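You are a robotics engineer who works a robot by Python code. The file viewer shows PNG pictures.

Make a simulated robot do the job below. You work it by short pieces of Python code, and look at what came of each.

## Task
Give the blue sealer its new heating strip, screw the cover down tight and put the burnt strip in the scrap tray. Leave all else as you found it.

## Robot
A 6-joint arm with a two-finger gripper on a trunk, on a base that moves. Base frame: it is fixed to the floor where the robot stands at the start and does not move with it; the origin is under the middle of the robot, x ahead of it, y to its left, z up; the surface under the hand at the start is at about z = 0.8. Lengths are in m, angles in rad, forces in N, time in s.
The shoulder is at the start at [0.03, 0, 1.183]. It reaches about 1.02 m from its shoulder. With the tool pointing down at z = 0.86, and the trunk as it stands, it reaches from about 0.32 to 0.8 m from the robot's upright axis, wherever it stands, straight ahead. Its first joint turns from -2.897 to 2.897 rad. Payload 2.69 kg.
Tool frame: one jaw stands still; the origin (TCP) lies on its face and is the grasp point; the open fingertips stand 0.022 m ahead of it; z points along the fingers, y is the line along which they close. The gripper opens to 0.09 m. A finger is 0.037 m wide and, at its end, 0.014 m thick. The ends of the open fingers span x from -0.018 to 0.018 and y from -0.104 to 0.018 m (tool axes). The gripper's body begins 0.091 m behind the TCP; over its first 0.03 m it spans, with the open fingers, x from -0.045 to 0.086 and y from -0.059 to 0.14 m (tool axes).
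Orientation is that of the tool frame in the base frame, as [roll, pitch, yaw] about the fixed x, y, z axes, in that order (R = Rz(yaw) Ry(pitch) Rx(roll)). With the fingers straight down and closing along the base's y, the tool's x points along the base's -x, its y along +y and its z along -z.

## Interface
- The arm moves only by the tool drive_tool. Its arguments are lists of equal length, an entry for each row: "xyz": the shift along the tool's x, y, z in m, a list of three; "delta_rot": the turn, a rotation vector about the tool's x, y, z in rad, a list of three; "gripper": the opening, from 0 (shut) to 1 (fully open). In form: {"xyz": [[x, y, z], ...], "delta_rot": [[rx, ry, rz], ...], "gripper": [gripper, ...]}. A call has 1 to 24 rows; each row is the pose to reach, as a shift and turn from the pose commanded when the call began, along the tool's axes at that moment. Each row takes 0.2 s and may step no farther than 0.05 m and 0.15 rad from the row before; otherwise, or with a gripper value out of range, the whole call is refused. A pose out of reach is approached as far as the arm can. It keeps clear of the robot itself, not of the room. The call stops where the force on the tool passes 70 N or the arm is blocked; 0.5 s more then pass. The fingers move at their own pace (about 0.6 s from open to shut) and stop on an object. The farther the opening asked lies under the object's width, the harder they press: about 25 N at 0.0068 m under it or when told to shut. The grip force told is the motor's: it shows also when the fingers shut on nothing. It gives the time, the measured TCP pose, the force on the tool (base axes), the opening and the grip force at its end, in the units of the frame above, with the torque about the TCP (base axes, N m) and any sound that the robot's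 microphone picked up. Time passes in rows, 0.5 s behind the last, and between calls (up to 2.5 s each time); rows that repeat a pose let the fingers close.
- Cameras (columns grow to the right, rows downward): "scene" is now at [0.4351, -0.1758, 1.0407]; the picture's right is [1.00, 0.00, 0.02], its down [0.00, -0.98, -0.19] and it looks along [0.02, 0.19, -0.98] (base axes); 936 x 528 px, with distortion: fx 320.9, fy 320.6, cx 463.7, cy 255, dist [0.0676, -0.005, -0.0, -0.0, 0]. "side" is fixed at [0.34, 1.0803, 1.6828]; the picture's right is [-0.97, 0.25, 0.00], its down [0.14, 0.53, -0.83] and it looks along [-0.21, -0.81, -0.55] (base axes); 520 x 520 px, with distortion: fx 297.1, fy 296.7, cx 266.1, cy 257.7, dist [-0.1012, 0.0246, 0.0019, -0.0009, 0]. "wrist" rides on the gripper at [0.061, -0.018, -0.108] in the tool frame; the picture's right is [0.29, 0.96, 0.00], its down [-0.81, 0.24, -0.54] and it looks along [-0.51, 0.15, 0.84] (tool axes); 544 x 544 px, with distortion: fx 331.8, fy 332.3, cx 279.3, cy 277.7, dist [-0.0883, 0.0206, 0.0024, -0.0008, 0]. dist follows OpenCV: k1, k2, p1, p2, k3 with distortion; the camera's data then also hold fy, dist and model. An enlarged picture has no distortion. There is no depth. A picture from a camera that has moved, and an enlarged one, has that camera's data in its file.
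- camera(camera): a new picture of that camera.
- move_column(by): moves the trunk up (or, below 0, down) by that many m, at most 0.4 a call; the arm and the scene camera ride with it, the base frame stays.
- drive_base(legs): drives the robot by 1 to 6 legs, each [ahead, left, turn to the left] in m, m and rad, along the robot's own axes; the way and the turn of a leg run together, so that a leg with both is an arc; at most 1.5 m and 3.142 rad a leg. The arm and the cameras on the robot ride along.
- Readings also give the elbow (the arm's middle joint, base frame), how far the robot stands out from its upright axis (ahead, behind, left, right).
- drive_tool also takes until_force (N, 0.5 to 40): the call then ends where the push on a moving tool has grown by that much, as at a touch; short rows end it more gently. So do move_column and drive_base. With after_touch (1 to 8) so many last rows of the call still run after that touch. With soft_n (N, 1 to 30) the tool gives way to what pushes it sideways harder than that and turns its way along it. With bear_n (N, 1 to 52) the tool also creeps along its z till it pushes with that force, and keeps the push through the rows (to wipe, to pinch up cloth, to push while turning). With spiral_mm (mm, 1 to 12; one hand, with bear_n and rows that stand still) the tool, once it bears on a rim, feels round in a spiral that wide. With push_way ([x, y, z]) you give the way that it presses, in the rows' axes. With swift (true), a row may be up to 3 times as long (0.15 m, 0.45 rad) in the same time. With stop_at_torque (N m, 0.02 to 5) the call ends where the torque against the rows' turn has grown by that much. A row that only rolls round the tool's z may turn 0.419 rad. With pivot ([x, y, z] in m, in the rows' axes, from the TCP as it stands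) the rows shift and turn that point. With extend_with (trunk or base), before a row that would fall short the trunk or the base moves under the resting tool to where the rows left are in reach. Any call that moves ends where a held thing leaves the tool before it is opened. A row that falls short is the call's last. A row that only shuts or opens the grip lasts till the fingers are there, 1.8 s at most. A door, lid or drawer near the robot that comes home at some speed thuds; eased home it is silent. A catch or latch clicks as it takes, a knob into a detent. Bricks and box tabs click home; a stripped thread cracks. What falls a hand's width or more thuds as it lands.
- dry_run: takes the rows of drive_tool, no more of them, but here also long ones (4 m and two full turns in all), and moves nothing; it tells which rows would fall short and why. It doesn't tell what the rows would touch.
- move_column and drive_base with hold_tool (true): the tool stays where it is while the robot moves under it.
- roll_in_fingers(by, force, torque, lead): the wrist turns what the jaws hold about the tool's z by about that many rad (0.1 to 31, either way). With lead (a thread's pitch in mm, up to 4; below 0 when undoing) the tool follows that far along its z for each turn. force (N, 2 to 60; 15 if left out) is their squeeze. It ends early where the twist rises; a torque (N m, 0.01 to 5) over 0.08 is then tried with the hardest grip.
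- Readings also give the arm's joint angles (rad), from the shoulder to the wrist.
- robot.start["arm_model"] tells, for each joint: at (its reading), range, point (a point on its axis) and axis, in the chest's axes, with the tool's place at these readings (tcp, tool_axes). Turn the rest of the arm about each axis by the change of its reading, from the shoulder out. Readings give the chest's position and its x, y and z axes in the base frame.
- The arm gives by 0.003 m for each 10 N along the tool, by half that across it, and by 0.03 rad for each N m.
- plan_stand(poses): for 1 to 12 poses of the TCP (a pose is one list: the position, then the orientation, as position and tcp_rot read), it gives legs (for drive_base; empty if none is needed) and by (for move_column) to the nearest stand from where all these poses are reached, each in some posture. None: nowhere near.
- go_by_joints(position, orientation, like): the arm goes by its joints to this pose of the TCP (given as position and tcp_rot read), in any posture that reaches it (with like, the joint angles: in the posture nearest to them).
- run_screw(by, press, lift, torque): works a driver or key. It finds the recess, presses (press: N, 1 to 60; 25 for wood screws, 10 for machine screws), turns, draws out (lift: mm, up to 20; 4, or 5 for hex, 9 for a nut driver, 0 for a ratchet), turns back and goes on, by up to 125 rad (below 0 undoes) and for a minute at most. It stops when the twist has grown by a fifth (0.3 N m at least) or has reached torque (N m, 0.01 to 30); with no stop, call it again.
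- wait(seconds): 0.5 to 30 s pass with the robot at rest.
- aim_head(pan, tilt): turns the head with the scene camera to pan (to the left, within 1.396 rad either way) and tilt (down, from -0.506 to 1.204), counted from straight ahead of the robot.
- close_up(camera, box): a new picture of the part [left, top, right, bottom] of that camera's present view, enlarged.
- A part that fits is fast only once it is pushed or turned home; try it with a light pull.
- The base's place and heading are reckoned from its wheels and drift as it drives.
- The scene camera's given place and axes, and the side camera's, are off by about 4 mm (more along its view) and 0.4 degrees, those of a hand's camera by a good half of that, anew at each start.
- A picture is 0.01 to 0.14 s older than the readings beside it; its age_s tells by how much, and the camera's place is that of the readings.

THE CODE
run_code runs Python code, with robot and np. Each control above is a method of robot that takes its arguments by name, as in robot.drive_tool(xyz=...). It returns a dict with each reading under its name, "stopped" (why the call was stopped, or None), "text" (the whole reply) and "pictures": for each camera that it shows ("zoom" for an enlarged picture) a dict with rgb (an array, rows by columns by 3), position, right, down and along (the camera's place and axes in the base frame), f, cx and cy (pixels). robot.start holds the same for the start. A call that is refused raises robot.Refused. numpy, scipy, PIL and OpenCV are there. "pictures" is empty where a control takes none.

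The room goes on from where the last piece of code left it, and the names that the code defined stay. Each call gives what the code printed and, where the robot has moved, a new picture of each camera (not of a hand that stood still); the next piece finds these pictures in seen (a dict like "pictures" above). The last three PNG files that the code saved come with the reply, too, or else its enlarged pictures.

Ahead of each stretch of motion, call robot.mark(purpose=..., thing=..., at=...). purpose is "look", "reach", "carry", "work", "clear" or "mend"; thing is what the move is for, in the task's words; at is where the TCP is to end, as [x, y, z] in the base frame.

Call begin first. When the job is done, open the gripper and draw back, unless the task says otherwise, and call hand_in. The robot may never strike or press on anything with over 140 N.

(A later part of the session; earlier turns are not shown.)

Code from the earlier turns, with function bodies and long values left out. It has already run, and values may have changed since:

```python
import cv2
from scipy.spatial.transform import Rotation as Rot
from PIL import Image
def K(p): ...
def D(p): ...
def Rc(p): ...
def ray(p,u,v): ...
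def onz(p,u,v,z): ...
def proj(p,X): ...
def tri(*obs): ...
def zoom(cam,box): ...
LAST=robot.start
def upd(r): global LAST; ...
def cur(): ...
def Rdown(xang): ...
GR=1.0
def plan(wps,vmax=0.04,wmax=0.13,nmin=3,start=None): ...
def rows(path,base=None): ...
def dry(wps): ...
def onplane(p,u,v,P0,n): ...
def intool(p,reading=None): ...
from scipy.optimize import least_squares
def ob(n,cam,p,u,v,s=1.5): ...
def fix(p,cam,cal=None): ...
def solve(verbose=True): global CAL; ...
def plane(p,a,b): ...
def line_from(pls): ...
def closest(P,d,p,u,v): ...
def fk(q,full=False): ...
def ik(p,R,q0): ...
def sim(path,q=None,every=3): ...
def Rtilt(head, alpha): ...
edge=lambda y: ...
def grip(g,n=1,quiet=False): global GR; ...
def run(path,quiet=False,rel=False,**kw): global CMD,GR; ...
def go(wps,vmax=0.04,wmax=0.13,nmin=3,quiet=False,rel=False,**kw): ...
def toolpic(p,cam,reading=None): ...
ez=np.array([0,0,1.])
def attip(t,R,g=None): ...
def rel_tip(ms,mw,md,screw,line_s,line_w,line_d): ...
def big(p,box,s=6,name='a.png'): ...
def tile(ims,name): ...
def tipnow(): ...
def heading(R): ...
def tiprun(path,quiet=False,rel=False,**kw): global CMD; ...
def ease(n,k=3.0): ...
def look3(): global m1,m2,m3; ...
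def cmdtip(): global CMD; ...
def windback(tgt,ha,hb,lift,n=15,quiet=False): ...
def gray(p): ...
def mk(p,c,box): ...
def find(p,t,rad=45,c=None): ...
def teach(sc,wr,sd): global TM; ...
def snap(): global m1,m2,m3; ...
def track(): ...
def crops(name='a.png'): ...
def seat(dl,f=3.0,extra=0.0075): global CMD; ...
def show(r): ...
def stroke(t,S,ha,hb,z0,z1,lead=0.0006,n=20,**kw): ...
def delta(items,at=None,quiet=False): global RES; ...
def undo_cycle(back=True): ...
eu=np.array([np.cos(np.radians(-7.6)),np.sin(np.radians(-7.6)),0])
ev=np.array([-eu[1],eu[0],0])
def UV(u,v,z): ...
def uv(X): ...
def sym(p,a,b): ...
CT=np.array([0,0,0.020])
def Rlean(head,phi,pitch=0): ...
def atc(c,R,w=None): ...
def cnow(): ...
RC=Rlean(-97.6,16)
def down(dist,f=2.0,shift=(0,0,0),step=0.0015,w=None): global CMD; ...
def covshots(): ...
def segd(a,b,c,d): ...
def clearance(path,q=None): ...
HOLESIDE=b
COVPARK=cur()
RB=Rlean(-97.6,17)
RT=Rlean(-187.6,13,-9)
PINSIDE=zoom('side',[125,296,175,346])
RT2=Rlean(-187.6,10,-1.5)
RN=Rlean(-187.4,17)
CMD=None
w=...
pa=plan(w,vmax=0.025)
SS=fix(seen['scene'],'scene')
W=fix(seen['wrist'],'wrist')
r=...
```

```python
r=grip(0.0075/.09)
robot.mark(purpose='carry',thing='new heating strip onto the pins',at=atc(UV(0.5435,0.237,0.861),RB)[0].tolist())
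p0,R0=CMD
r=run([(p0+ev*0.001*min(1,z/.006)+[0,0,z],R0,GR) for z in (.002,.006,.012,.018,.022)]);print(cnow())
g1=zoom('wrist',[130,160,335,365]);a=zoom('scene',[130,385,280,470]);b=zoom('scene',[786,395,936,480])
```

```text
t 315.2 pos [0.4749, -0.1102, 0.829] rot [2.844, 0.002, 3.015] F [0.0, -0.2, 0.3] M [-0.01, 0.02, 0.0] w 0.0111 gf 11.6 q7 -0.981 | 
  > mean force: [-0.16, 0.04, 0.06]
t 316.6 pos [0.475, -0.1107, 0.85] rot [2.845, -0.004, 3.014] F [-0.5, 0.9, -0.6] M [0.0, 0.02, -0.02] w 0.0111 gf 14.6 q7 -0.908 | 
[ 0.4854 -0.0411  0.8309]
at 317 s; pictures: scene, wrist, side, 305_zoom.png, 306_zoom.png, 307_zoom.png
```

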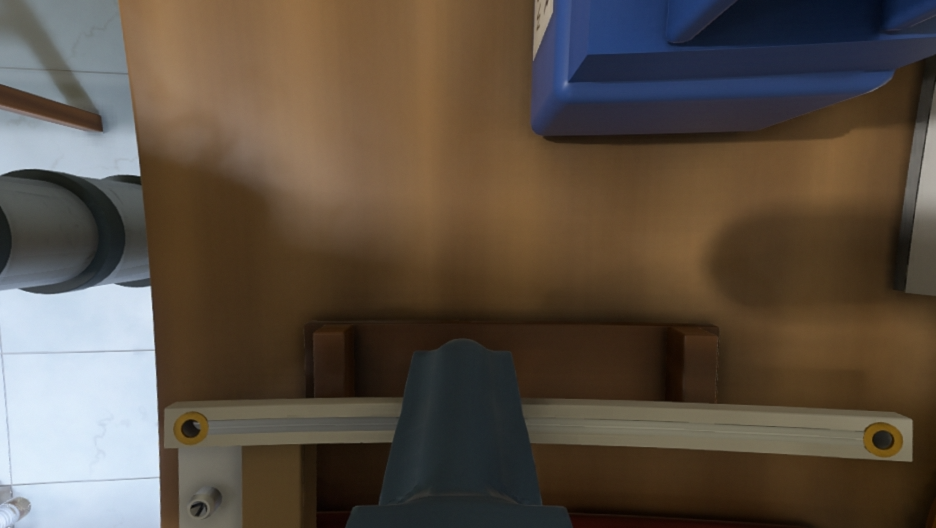

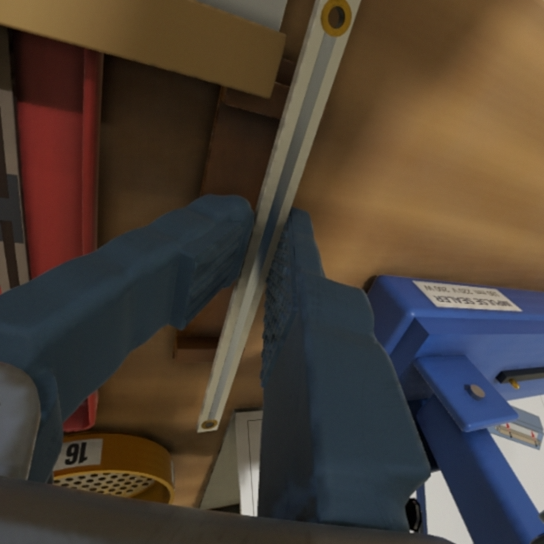

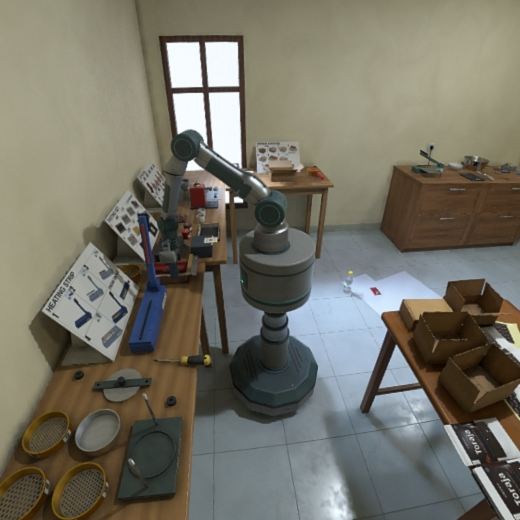

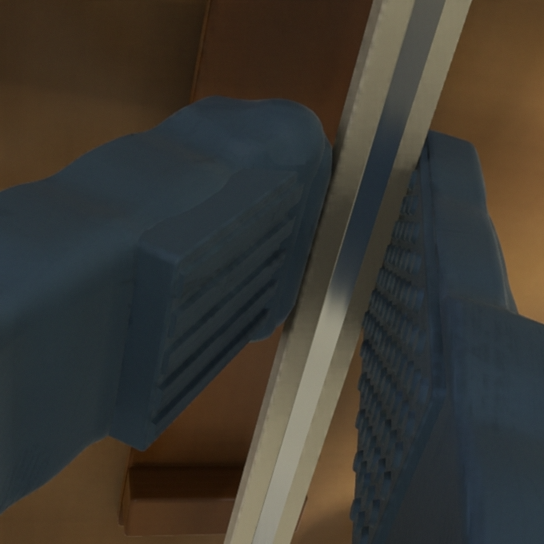

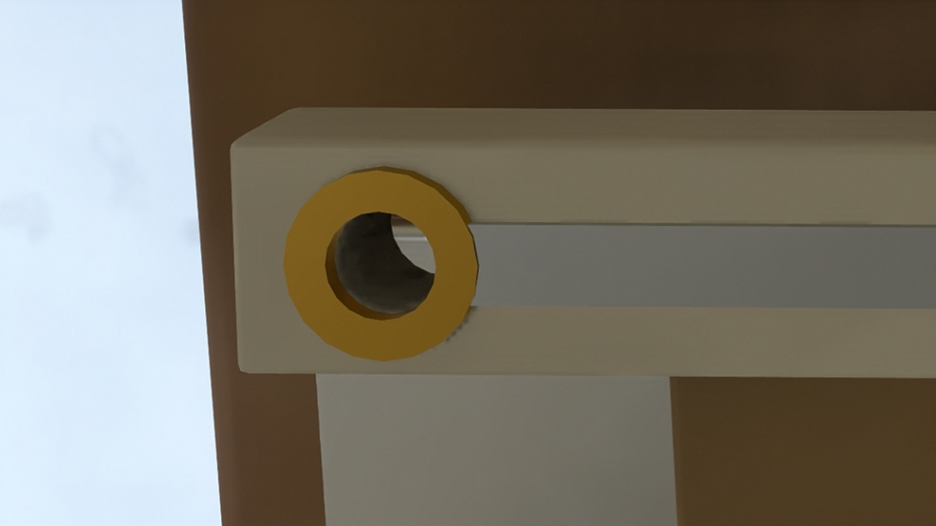

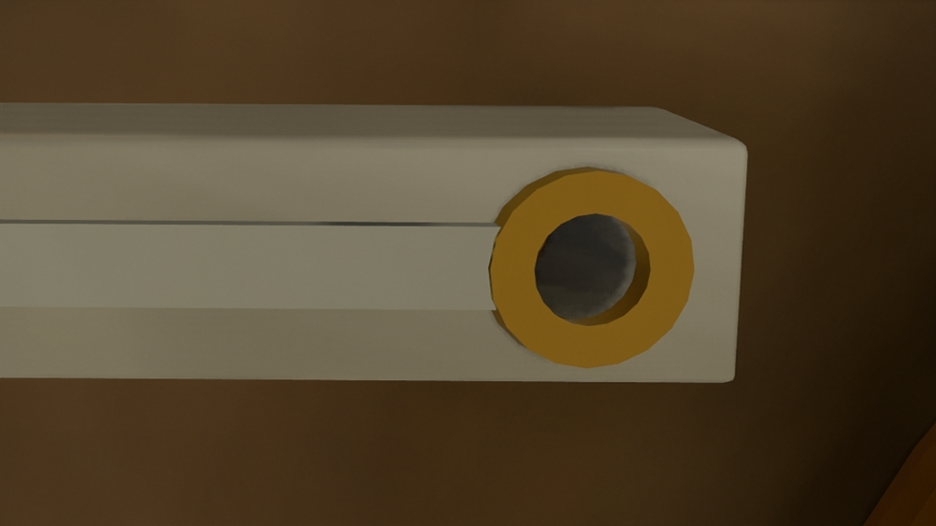

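```python
EYE=(toolpic(a,'scene'),toolpic(b,'scene'))
w=[atc(UV(0.478,-0.048,0.852),RN),atc(UV(0.44,-0.075,0.878),Rlean(-168,17)),atc(UV(0.385,-0.03,0.885),Rlean(-112,17)),atc(UV(0.39,0.12,0.89),RB),atc(UV(0.46,0.21,0.905),RB),atc(UV(0.538,0.237,0.897),RB),atc(UV(0.5425,0.237,0.873),RB)]
pa=plan(w,vmax=0.035,wmax=0.11,start=CMD);clearance(pa)
E=np.array([np.r_[uv(p+R@[.087,-.005,.012]),uv(p+R@[-.125,-.005,.012])] for p,R,g in pa]);print(E[:18:2].round(3))
```

```text
lever clearance {'forearm': (0.026, 14), 'wrist': (0.024, 14), 'body': (0.034, 15), 'head': (-0.005, 0), 'neck': (0.036, 0), 'cam': (0.054, 18), 'finger': (0.062, 15)} max dq 0.15 q end [-0.24  0.97  0.    1.46  0.13  0.99 -1.28]
[[ 0.393 -0.054  0.855  0.605 -0.053  0.855]
 [ 0.37  -0.092  0.879  0.578 -0.049  0.879]
 [ 0.358 -0.118  0.885  0.551 -0.031  0.885]
 [ 0.352 -0.13   0.887  0.522 -0.004  0.887]
 [ 0.352 -0.135  0.889  0.491  0.026  0.889]
 [ 0.357 -0.131  0.89   0.458  0.056  0.89 ]
 [ 0.369 -0.118  0.891  0.426  0.086  0.891]
 [ 0.377 -0.068  0.893  0.409  0.141  0.893]
 [ 0.391  0.013  0.895  0.398  0.225  0.895]]
at 317 s; pictures: none, as the robot has not moved
```

```python
r=run(pa);print(cnow())
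def stripshots():
    global sa,sb,wa,wb,sd
    sa=zoom('scene',[140,375,290,460]);sb=zoom('scene',[776,385,926,470]);wa=zoom('wrist',[285,0,375,90]);wb=zoom('wrist',[165,370,255,460]);sd=zoom('side',[125,296,175,346])
    tile([Image.fromarray(sa['rgb']).crop((130,0,780,526)),Image.fromarray(sb['rgb']).crop((200,0,850,526))],'a.png')
    tile([big(wa,(200,20,400,220),2),big(wb,(165,200,365,400),2),big(sd,(240,10,290,70),6),big(sd,(130,375,180,435),6)],'b.png')
stripshots()
```

```text
t 323.1 pos [0.5782, 0.1649, 0.8908] rot [2.841, -0.001, -1.707] F [0.8, 0.1, 0.5] M [0.01, 0.0, 0.01] w 0.0111 gf 14.3 q7 -1.274 | 
[0.5454 0.2399 0.8717]
at 323 s; pictures: scene, wrist, side, a.png, b.png
```

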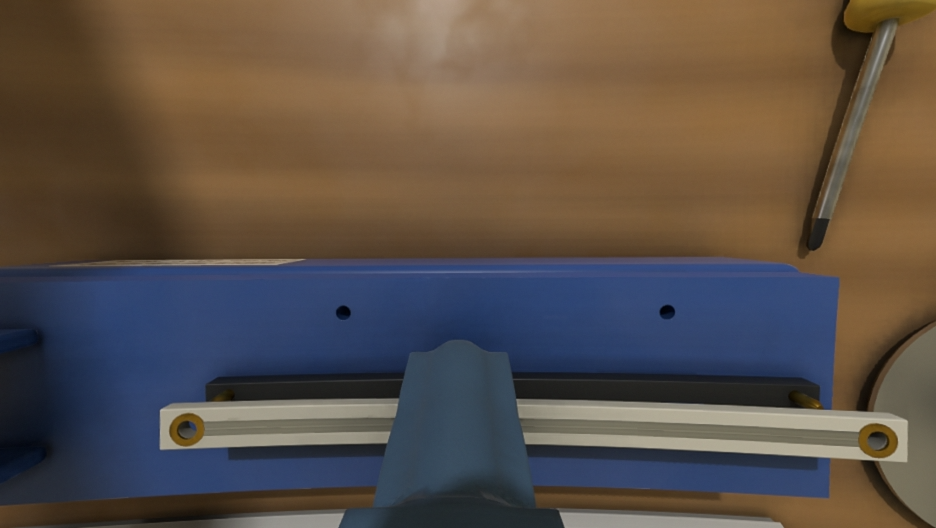

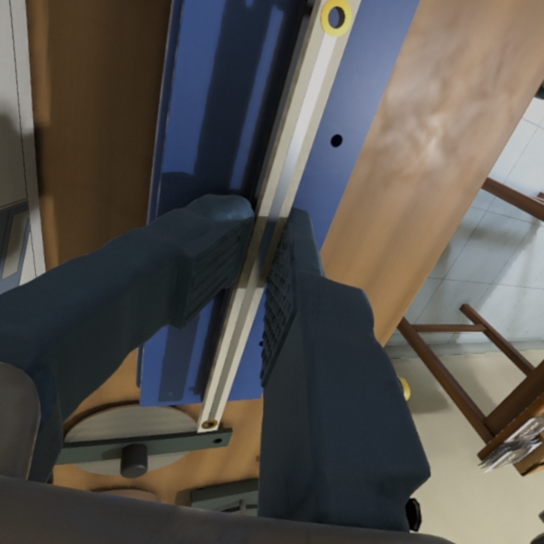

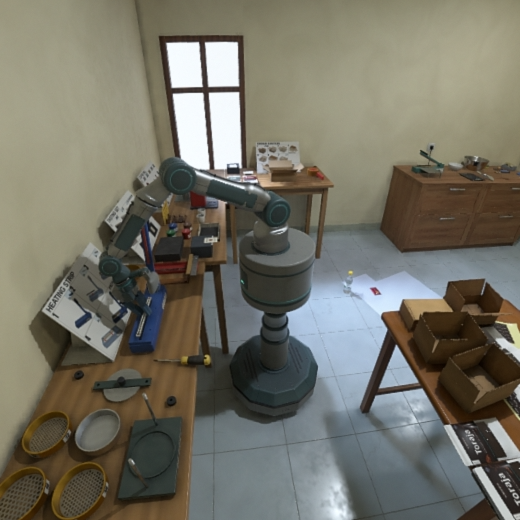

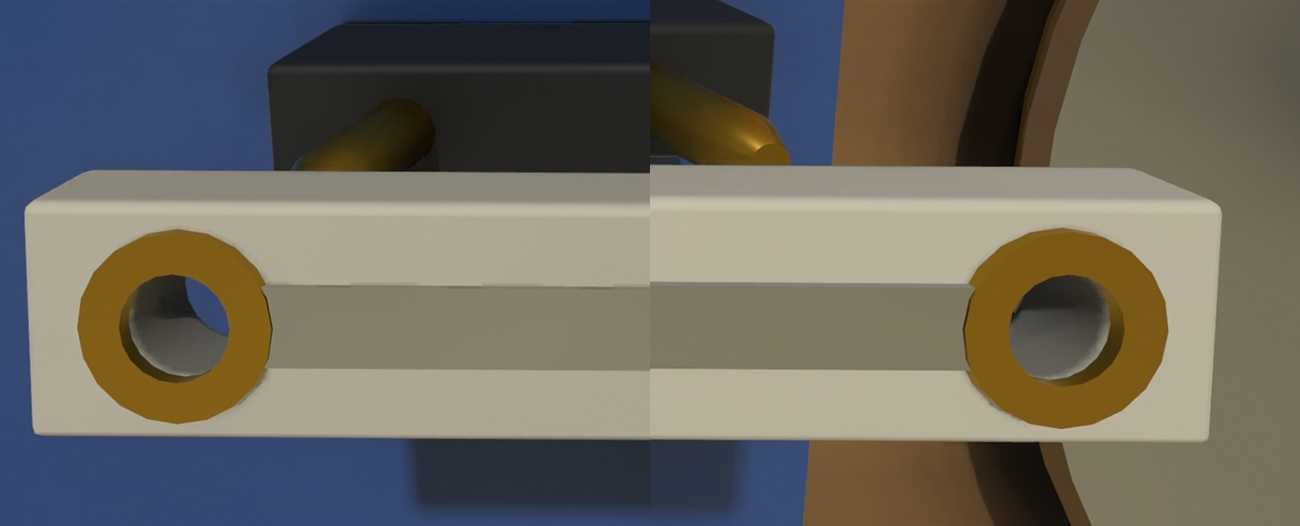

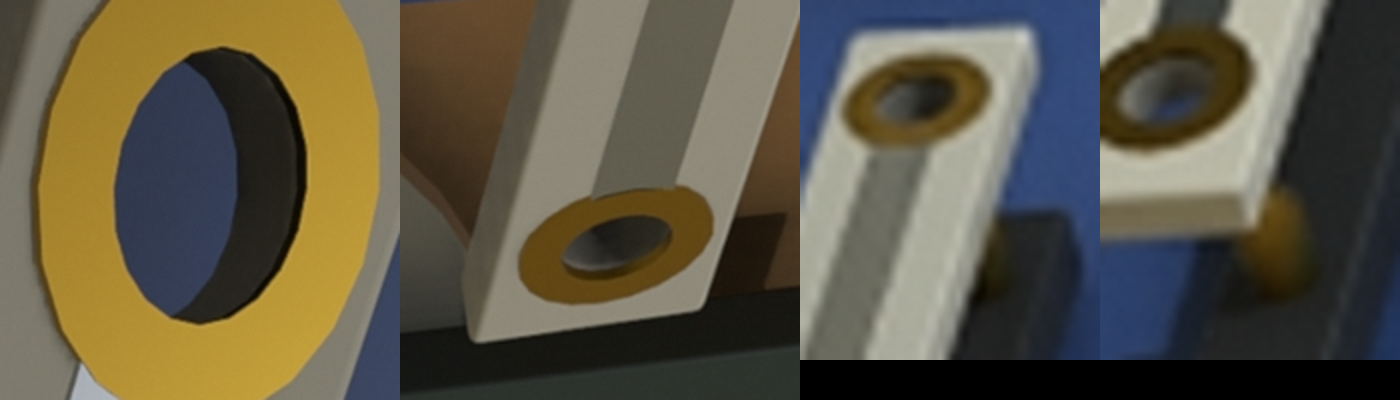

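```python
def ring(p,c,rad):
    """centre of the brass eyelet near c"""
    im=p['rgb'].astype(float);m=((im[...,0]-im[...,2])/(im[...,0]+8)>0.5)&(im[...,0]>40)
    yy,xx=np.mgrid[:m.shape[0],:m.shape[1]];m&=np.hypot(xx-c[0],yy-c[1])<rad
    n,l,st,_=cv2.connectedComponentsWithStats(m.astype(np.uint8));k=1+np.argmax(st[1:,4]);h=cv2.convexHull(np.argwhere(l==k)[:,::-1].astype(np.float32));M=cv2.moments(h)
    return np.array([M['m10'],M['m01']])/M['m00']
print(ring(sa,(305,328),125),ring(sb,(616,330),125),ring(sd,(259.5,26.7),16),ring(sd,(141,390),18))
tile([big(HOLESIDE,(242,24,292,74),6),big(HOLESIDE,(132,388,182,438),6),big(PINSIDE,(242,24,292,74),6),big(PINSIDE,(132,388,182,438),6)],'a.png')
tile([big(sa,(380,0,630,200),2),big(sb,(110,0,360,200),2)],'b.png')
```

```text
[305.7896 326.1622] [613.0841 327.904 ] [258.9167  26.4174] [140.9318 389.3574]
at 323 s; pictures: a.png, b.png
```

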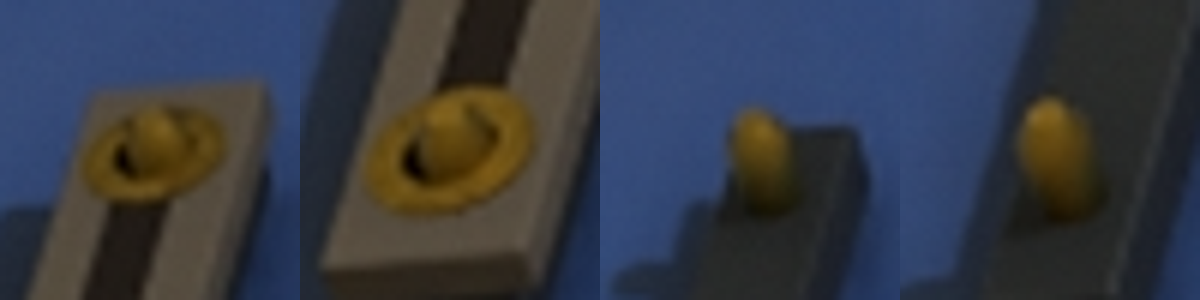

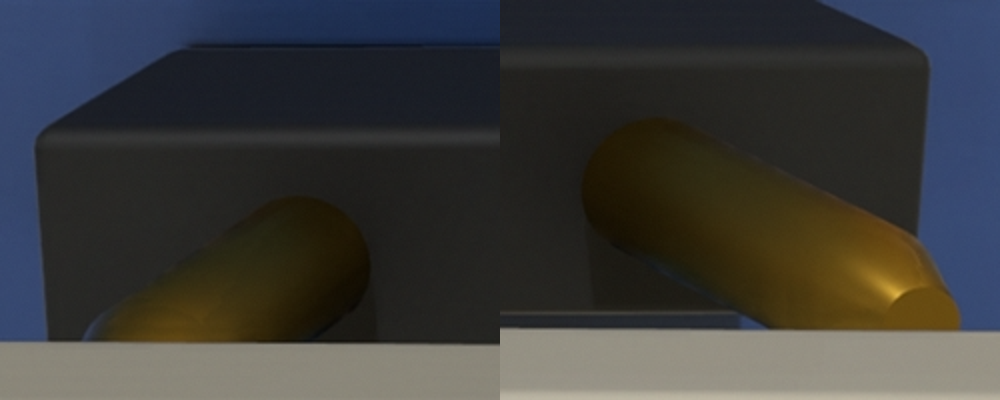

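```python
TA_=mk(sa,(528,134.5),(-140,-120,60,0));TB_=mk(sb,(187.5,95.5),(-50,-90,150,0))
def pairdiff(pics,ref,mov):
    qs=[fix(p,c) for p,c in pics];X,e=tri(*[(q,*r_) for q,r_ in zip(qs,ref)])
    for q,r_ in zip(qs,ref):
        o,d=ray(q,*r_);q['position']=q['position']+(np.eye(3)-np.outer(d,d))@(X-o)
    Y,e2=tri(*[(q,*m_) for q,m_ in zip(qs,mov)]);return uv(X),uv(Y-X),e2
def stripoff(g1_,g2_):
    pa_,s1_=find(sa,TA_,140);pb_,s2_=find(sb,TB_,260)
    ea,eb=ring(sa,(315,328),140),ring(sb,(620,330),140);d1_,d2_=ring(sd,g1_,17),ring(sd,g2_,19)
    print(pa_,s1_,pb_,s2_,ea,eb,d1_,d2_)
    A=pairdiff([(sa,'scene'),(sd,'side')],[pa_,(269.5,56.3)],[ea,d1_]);B=pairdiff([(sb,'scene'),(sd,'side')],[pb_,(159.8,420.3)],[eb,d2_])
    print(A);print(B);return A[1],B[1]
oa,ob_=stripoff((259,26),(141,389));print('cmd',uv(CMD[0]+CMD[1]@CT))
```

```text
[527.9942 134.4967] 1.0 [187.5089  95.5035] 1.0 [305.7896 326.1622] [613.0841 327.904 ] [258.9167  26.4174] [140.9318 389.3574]
(array([0.5543, 0.1552, 0.8661]), array([0.0001, 0.0022, 0.0186]), [0.0003, 0.0003])
(array([0.5532, 0.3521, 0.8669]), array([0.0018, 0.0023, 0.019 ]), [0.0002, 0.0002])
cmd [0.5425 0.237  0.873 ]
at 323 s; pictures: none, as the robot has not moved
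```

```python
def nudge(du,dv,dz,yaw=0,n=3,quiet=True,about=None,**kw):
    global CMD
    if CMD is None: CMD=cur()
    about=CT if about is None else about
    p0,R0=CMD;c=p0+R0@about;pa=[]
    for s in np.linspace(0,1,n+1)[1:]:
        R=Rot.from_euler('z',yaw*s).as_matrix()@R0;pa.append((c+UV(du,dv,dz)*s-R@about,R,GR))
    r=run(pa,quiet=quiet,**kw);print('C',cnow(),'rot',LAST['tcp_rot'],'F',LAST['ft_force']);return r
r=nudge(-0.0008,-0.0020,-0.0035,0.0086)
stripshots();oa,ob_=stripoff((261,30),(147,393))
```

```text
C [0.5435 0.2373 0.8686] rot [2.843, -0.005, -1.697] F [0.0, 0.1, -0.9]
[537.4077 171.5944] 0.88 [267.2407 163.6369] 0.82 [305.6433 326.1717] [612.6943 327.7369] [265.6829  26.7456] [153.6064 389.2494]
(array([0.5543, 0.1543, 0.865 ]), array([-0.0022,  0.0017,  0.0179]), [0.0005, 0.0005])
(array([0.5529, 0.3517, 0.8662]), array([-0.0012,  0.0001,  0.0163]), [0.0004, 0.0004])
at 324 s; pictures: scene, wrist, side, a.png, b.png
```

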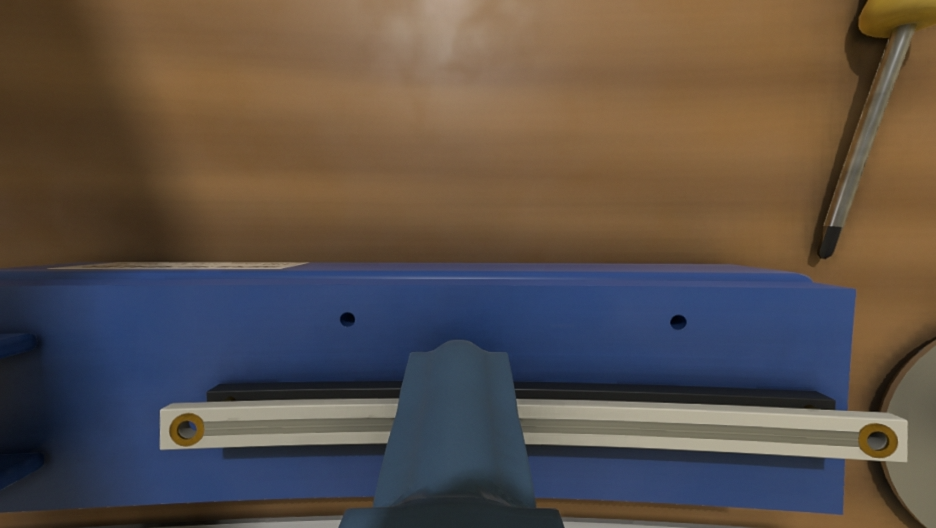

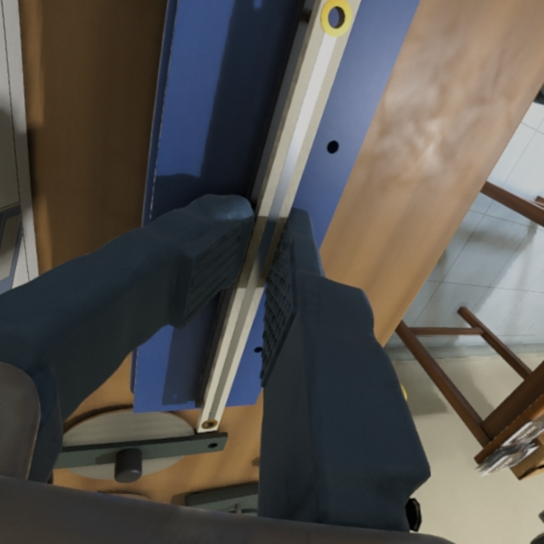

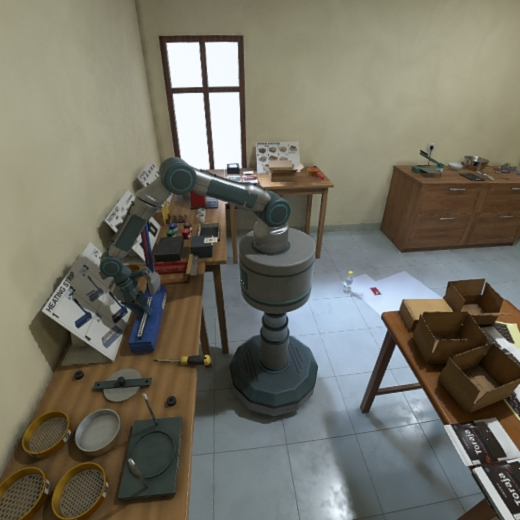

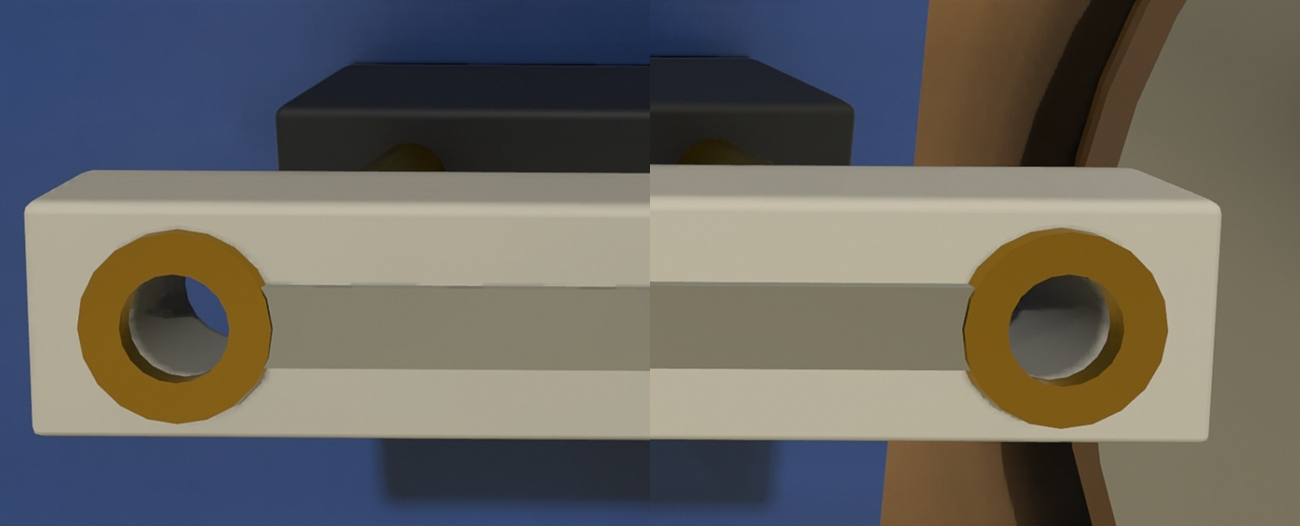

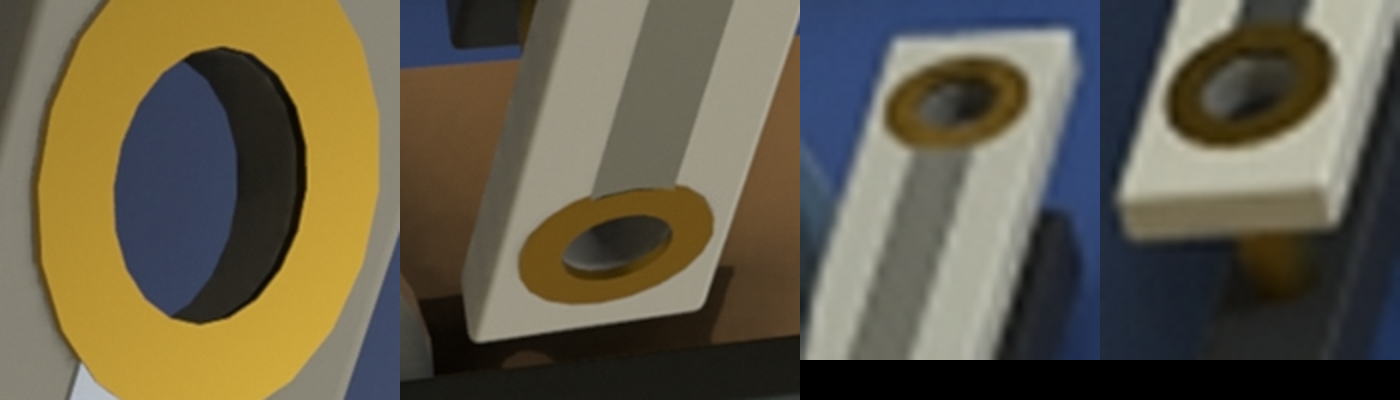

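```python
def Juv(p,cam,X):
    q=fix(p,cam);B=np.stack([eu,ev,ez]);return (proj(q,X+B*1e-3)-proj(q,X-B*1e-3)).T/2e-3
def rigid(pa_,pb_,g1_,g2_):
    ea,eb=ring(sa,(315,328),140),ring(sb,(620,330),140);d1_,d2_=ring(sd,g1_,17),ring(sd,g2_,19)
    Sa,Sb,Sd=fix(sa,'scene'),fix(sb,'scene'),fix(sd,'side');zb=0.8663
    ref=[(Sa,pa_,ea,0),(Sb,pb_,eb,1),(Sd,(269.5,56.3),d1_,0),(Sd,(159.8,420.3),d2_,1)]
    def f(x):
        o=[UV(x[0],x[2],x[3]),UV(x[1],x[2],x[4])];out=[]
        for q,a,b,k in ref: out+=list((proj(q,onz(q,*a,zb)+o[k])[0]-b)/(0.5 if q is Sd else 2.5))
        return out
    s=least_squares(f,[0,0,0,.01,.01],x_scale=1e-3);print('du1,du2,dv,dz1,dz2',s.x,'res',s.fun.round(1),'spacing',np.linalg.norm(onz(Sa,*pa_,zb)-onz(Sb,*pb_,zb)).round(4));return s.x
x=rigid((538,180),(267,176),(265,27),(153,389))
```

```text
du1,du2,dv,dz1,dz2 [-0.0015 -0.0016  0.0001  0.0164  0.0165] res [-0.1 -1.3  0.2 -1.4 -2.1 -0.9 -1.9 -0.6] spacing 0.196
at 324 s; pictures: none, as the robot has not moved
```

```python
r=nudge(0.0012,0,-0.002)
stripshots()
```

```text
C [0.543  0.2365 0.8669] rot [2.843, -0.005, -1.697] F [0.3, -0.8, -0.7]
at 325 s; pictures: scene, wrist, side, a.png, b.png
```

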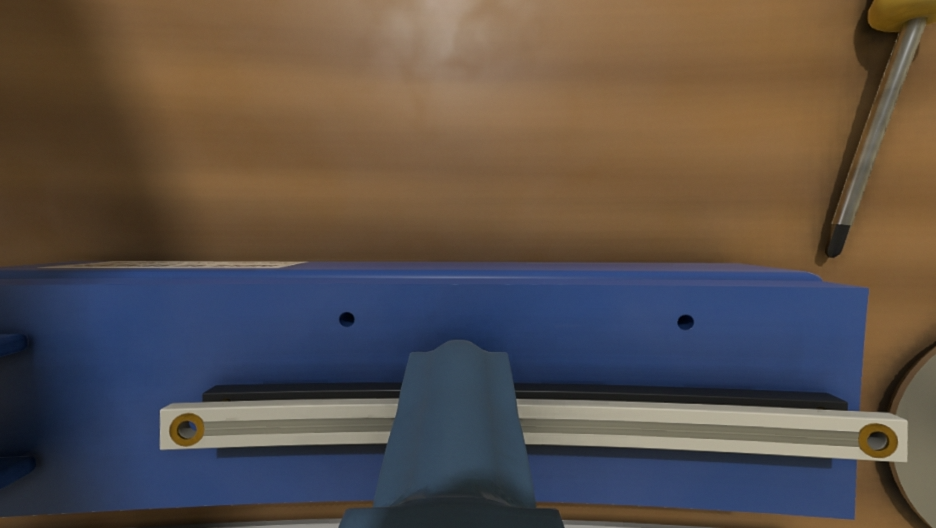

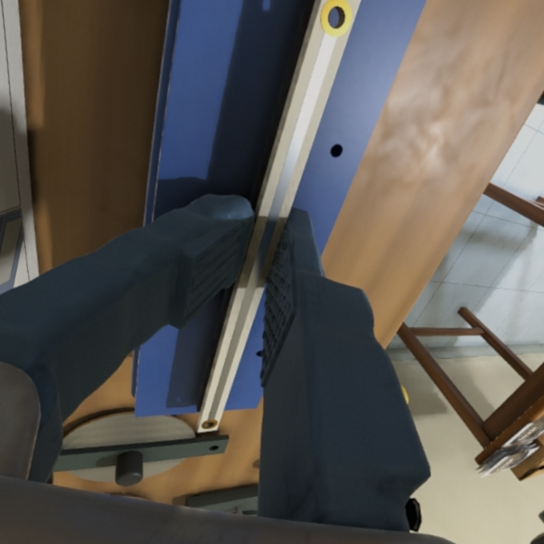

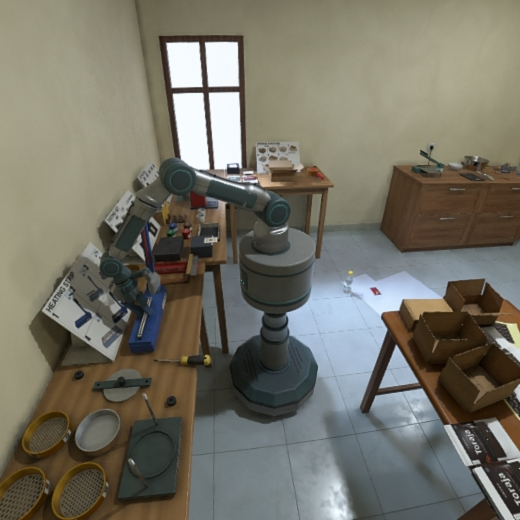

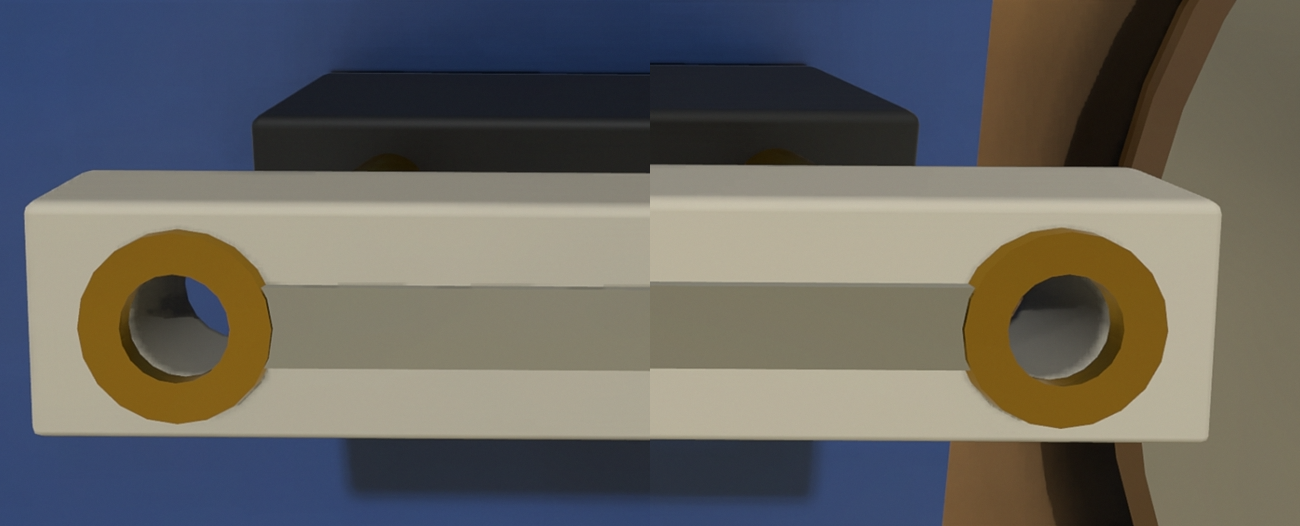

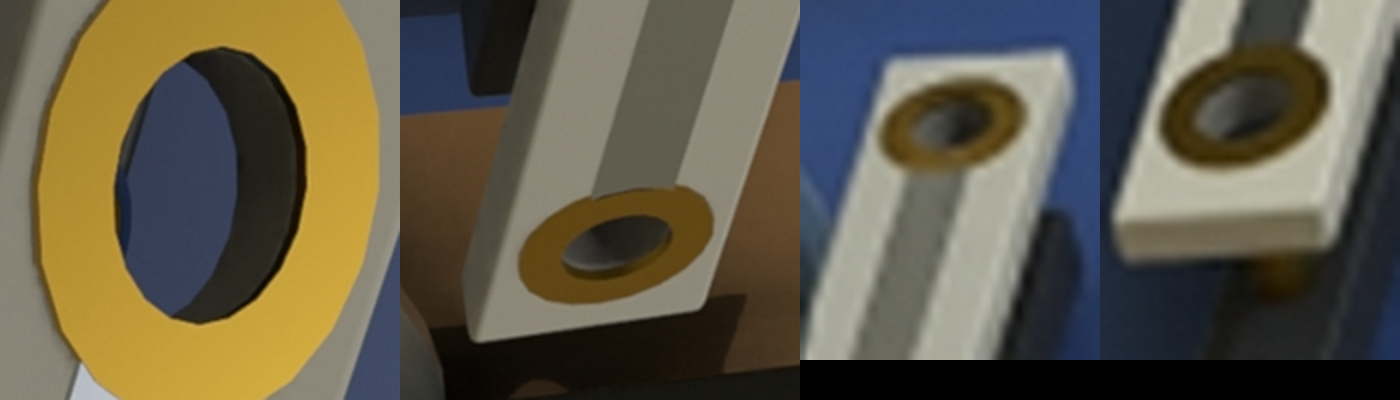

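```python
x=rigid((517.5,191),(323,187),(265,30),(154,392))
if max(abs(x[0]),abs(x[1]),abs(x[2]))<0.0011:
    r=down(0.009,f=2.5,shift=UV(-(x[0]+x[1])/2*0.8,-x[2]*0.8,0));print(cnow())
    stripshots()
```

```text
du1,du2,dv,dz1,dz2 [-0.0007 -0.0008 -0.0005  0.0139  0.0141] res [ 0.2 -0.8  0.1 -0.7 -1.3 -1.  -1.  -0.4] spacing 0.1961
t 326.7 pos [0.5764, 0.162, 0.8774] rot [2.843, -0.005, -1.697] F [-1.6, 1.7, 1.4] M [0.0, 0.02, -0.01] w 0.0111 gf 14.8 q7 -1.285 | stopped in row 6: the force on the tool changed by as much as was asked; the commanded pose now lies on the ro
[0.544  0.2367 0.8583]
at 327 s; pictures: scene, wrist, side, a.png, b.png
```

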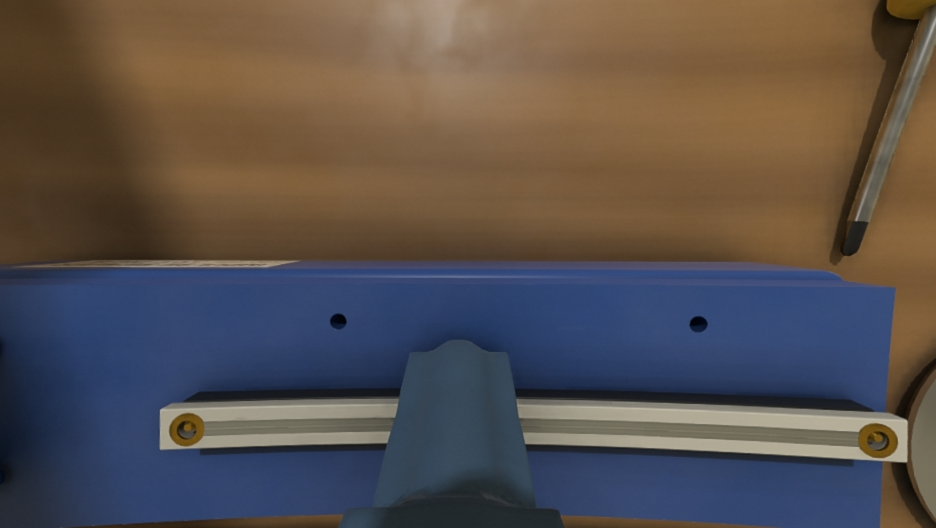

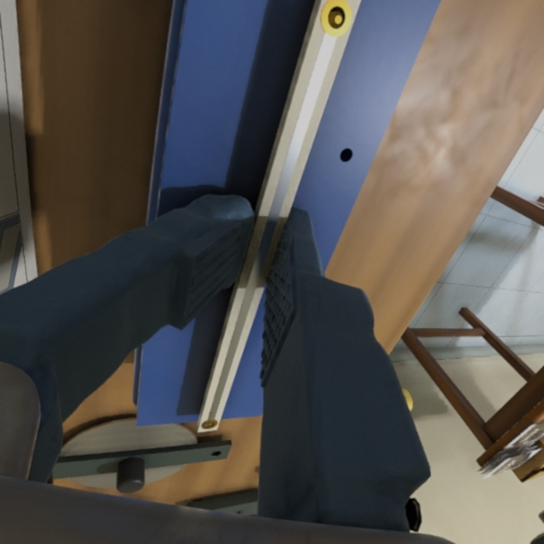

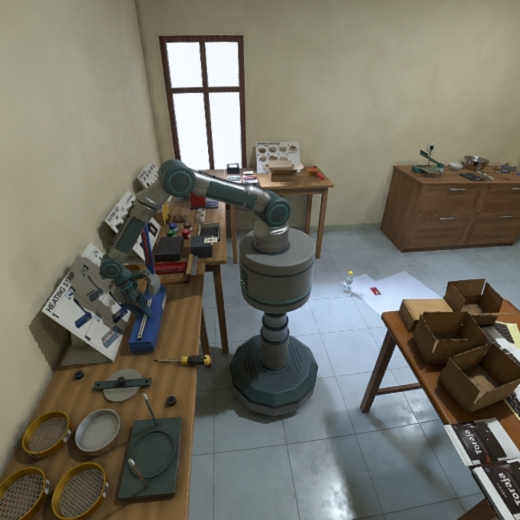

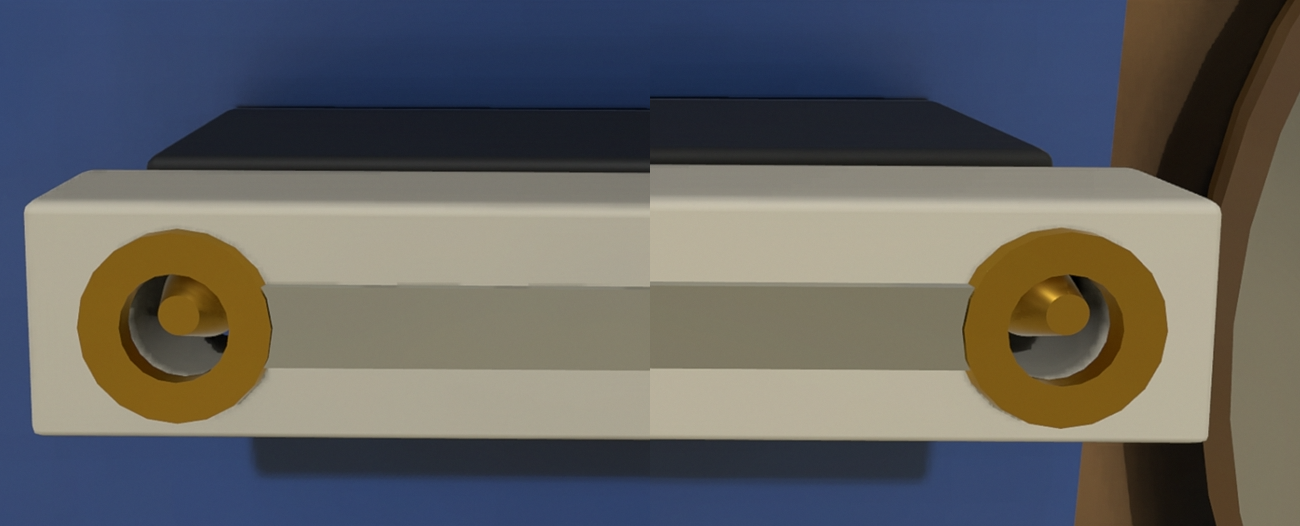

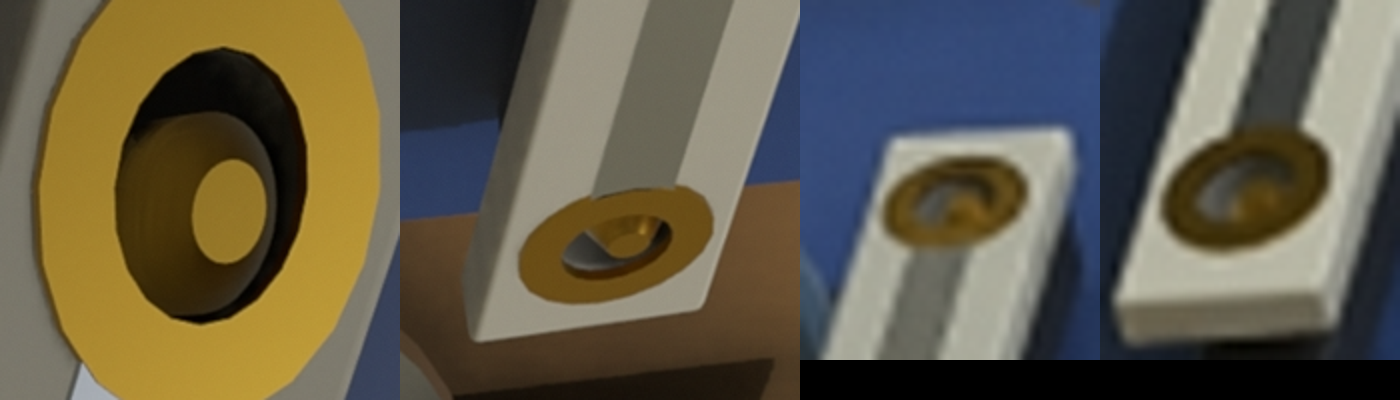

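```python
robot.mark(purpose='clear',thing='new heating strip',at=(cur()[0]+[0,0,.02]).tolist())
p0,R0=CMD
r=run([(p0-eu*.0005+[0,0,.0005],R0,0.012/.09),(p0-eu*.0015+[0,0,.001],R0,0.016/.09),(p0-eu*.003+[0,0,.002],R0,0.019/.09),(p0-eu*.003+[0,0,.003],R0,0.019/.09),(p0-eu*.003+[0,0,.009],R0,0.019/.09),(p0-eu*.003+[0,0,.02],R0,0.019/.09)]);print(cnow())
sa=zoom('scene',[150,350,300,435]);sb=zoom('scene',[720,350,870,435]);sd=zoom('side',[125,296,175,346])
tile([Image.fromarray(sa['rgb']).resize((624,351)),Image.fromarray(sb['rgb']).resize((624,351))],'a.png')
tile([big(HOLESIDE,(242,24,292,74),6),big(sd,(242,24,292,74),6),big(HOLESIDE,(132,388,182,438),6),big(sd,(132,388,182,438),6)],'b.png')
```

```text
t 328.4 pos [0.5741, 0.1619, 0.8997] rot [2.843, -0.005, -1.697] F [0.4, 0.2, -0.6] M [-0.01, -0.01, 0.0] w 0.0196 gf 0.0 q7 -1.281 | 
[0.5418 0.2363 0.8806]
at 328 s; pictures: scene, wrist, side, a.png, b.png
```

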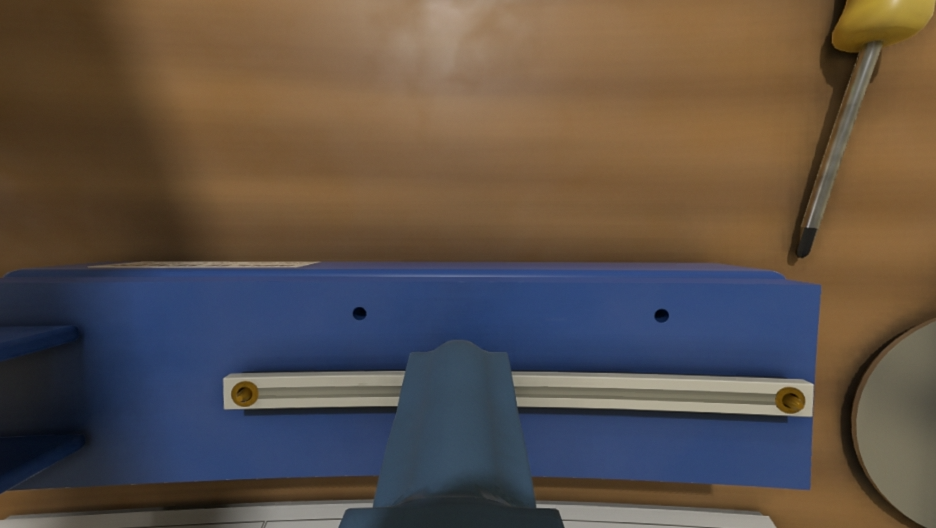

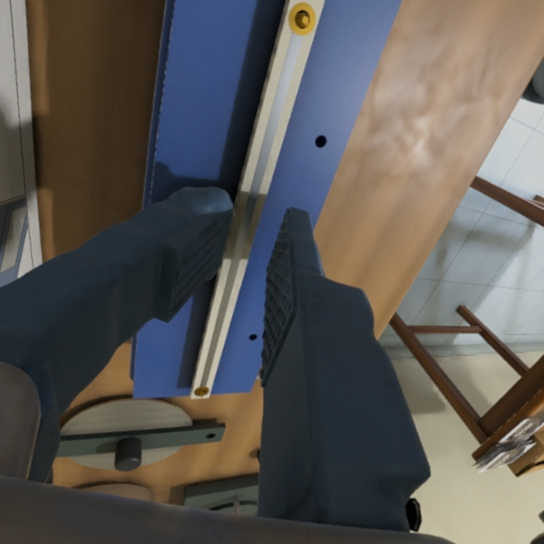

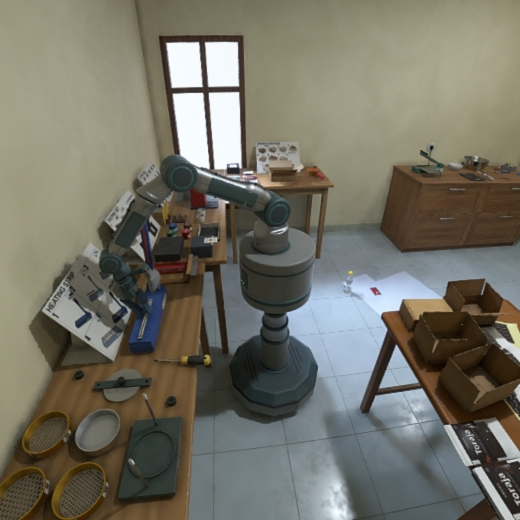

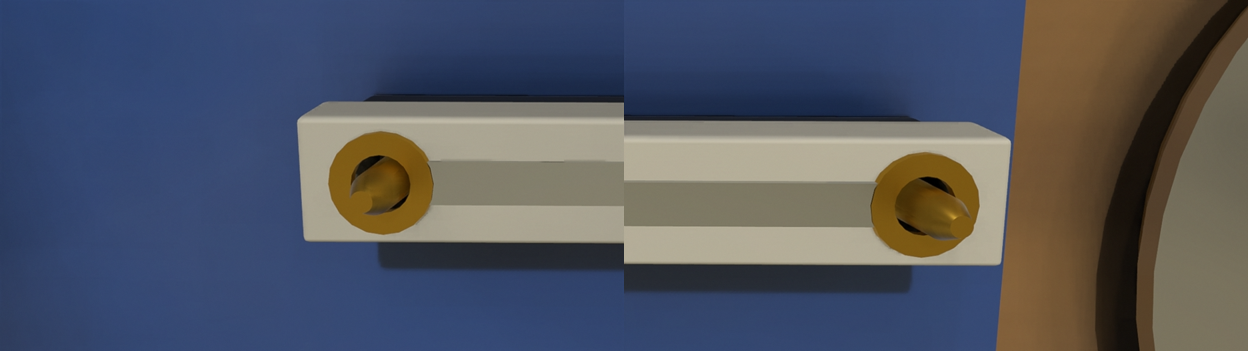

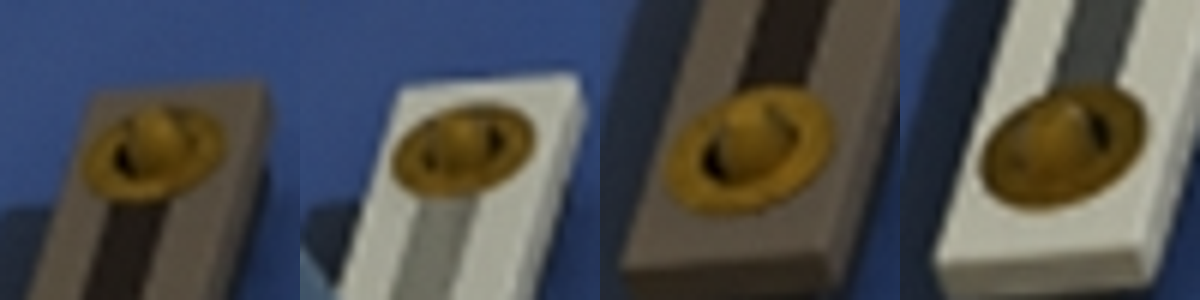

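```python
CMD=None
w=[atc(UV(0.535,0.236,0.897),RB,0.021),atc(UV(0.46,0.21,0.905),RB,0.025),atc(UV(0.39,0.12,0.89),RC),atc(UV(0.383,-0.02,0.875),RC),atc(UV(0.402,-0.125,0.866),RC),atc(UV(0.4095,-0.1485,0.843),RC,0.025)]
pa=plan(w);clearance(pa)
robot.mark(purpose='reach',thing='cover',at=COVPARK[0].tolist())
r=run(pa);print(cnow())
SS=fix(seen['scene'],'scene') if False else None
g1=zoom('wrist',[130,160,335,365])
```

```text
lever clearance {'forearm': (0.032, 8), 'wrist': (0.03, 8), 'body': (0.039, 7), 'head': (0.125, 0), 'neck': (0.077, 7), 'cam': (0.056, 3), 'finger': (0.066, 6)} max dq 0.16 q end [ 0.47  0.81  0.    2.01 -0.16  0.59 -1.76]
t 331.7 pos [0.3884, -0.2023, 0.8613] rot [2.86, 0.005, -1.706] F [0.1, 1.5, 0.0] M [0.0, -0.03, -0.04] w 0.0252 gf 0.0 q7 -1.761 | 
[ 0.4062 -0.149   0.8421]
at 332 s; pictures: scene, wrist, side, 344_zoom.png
```

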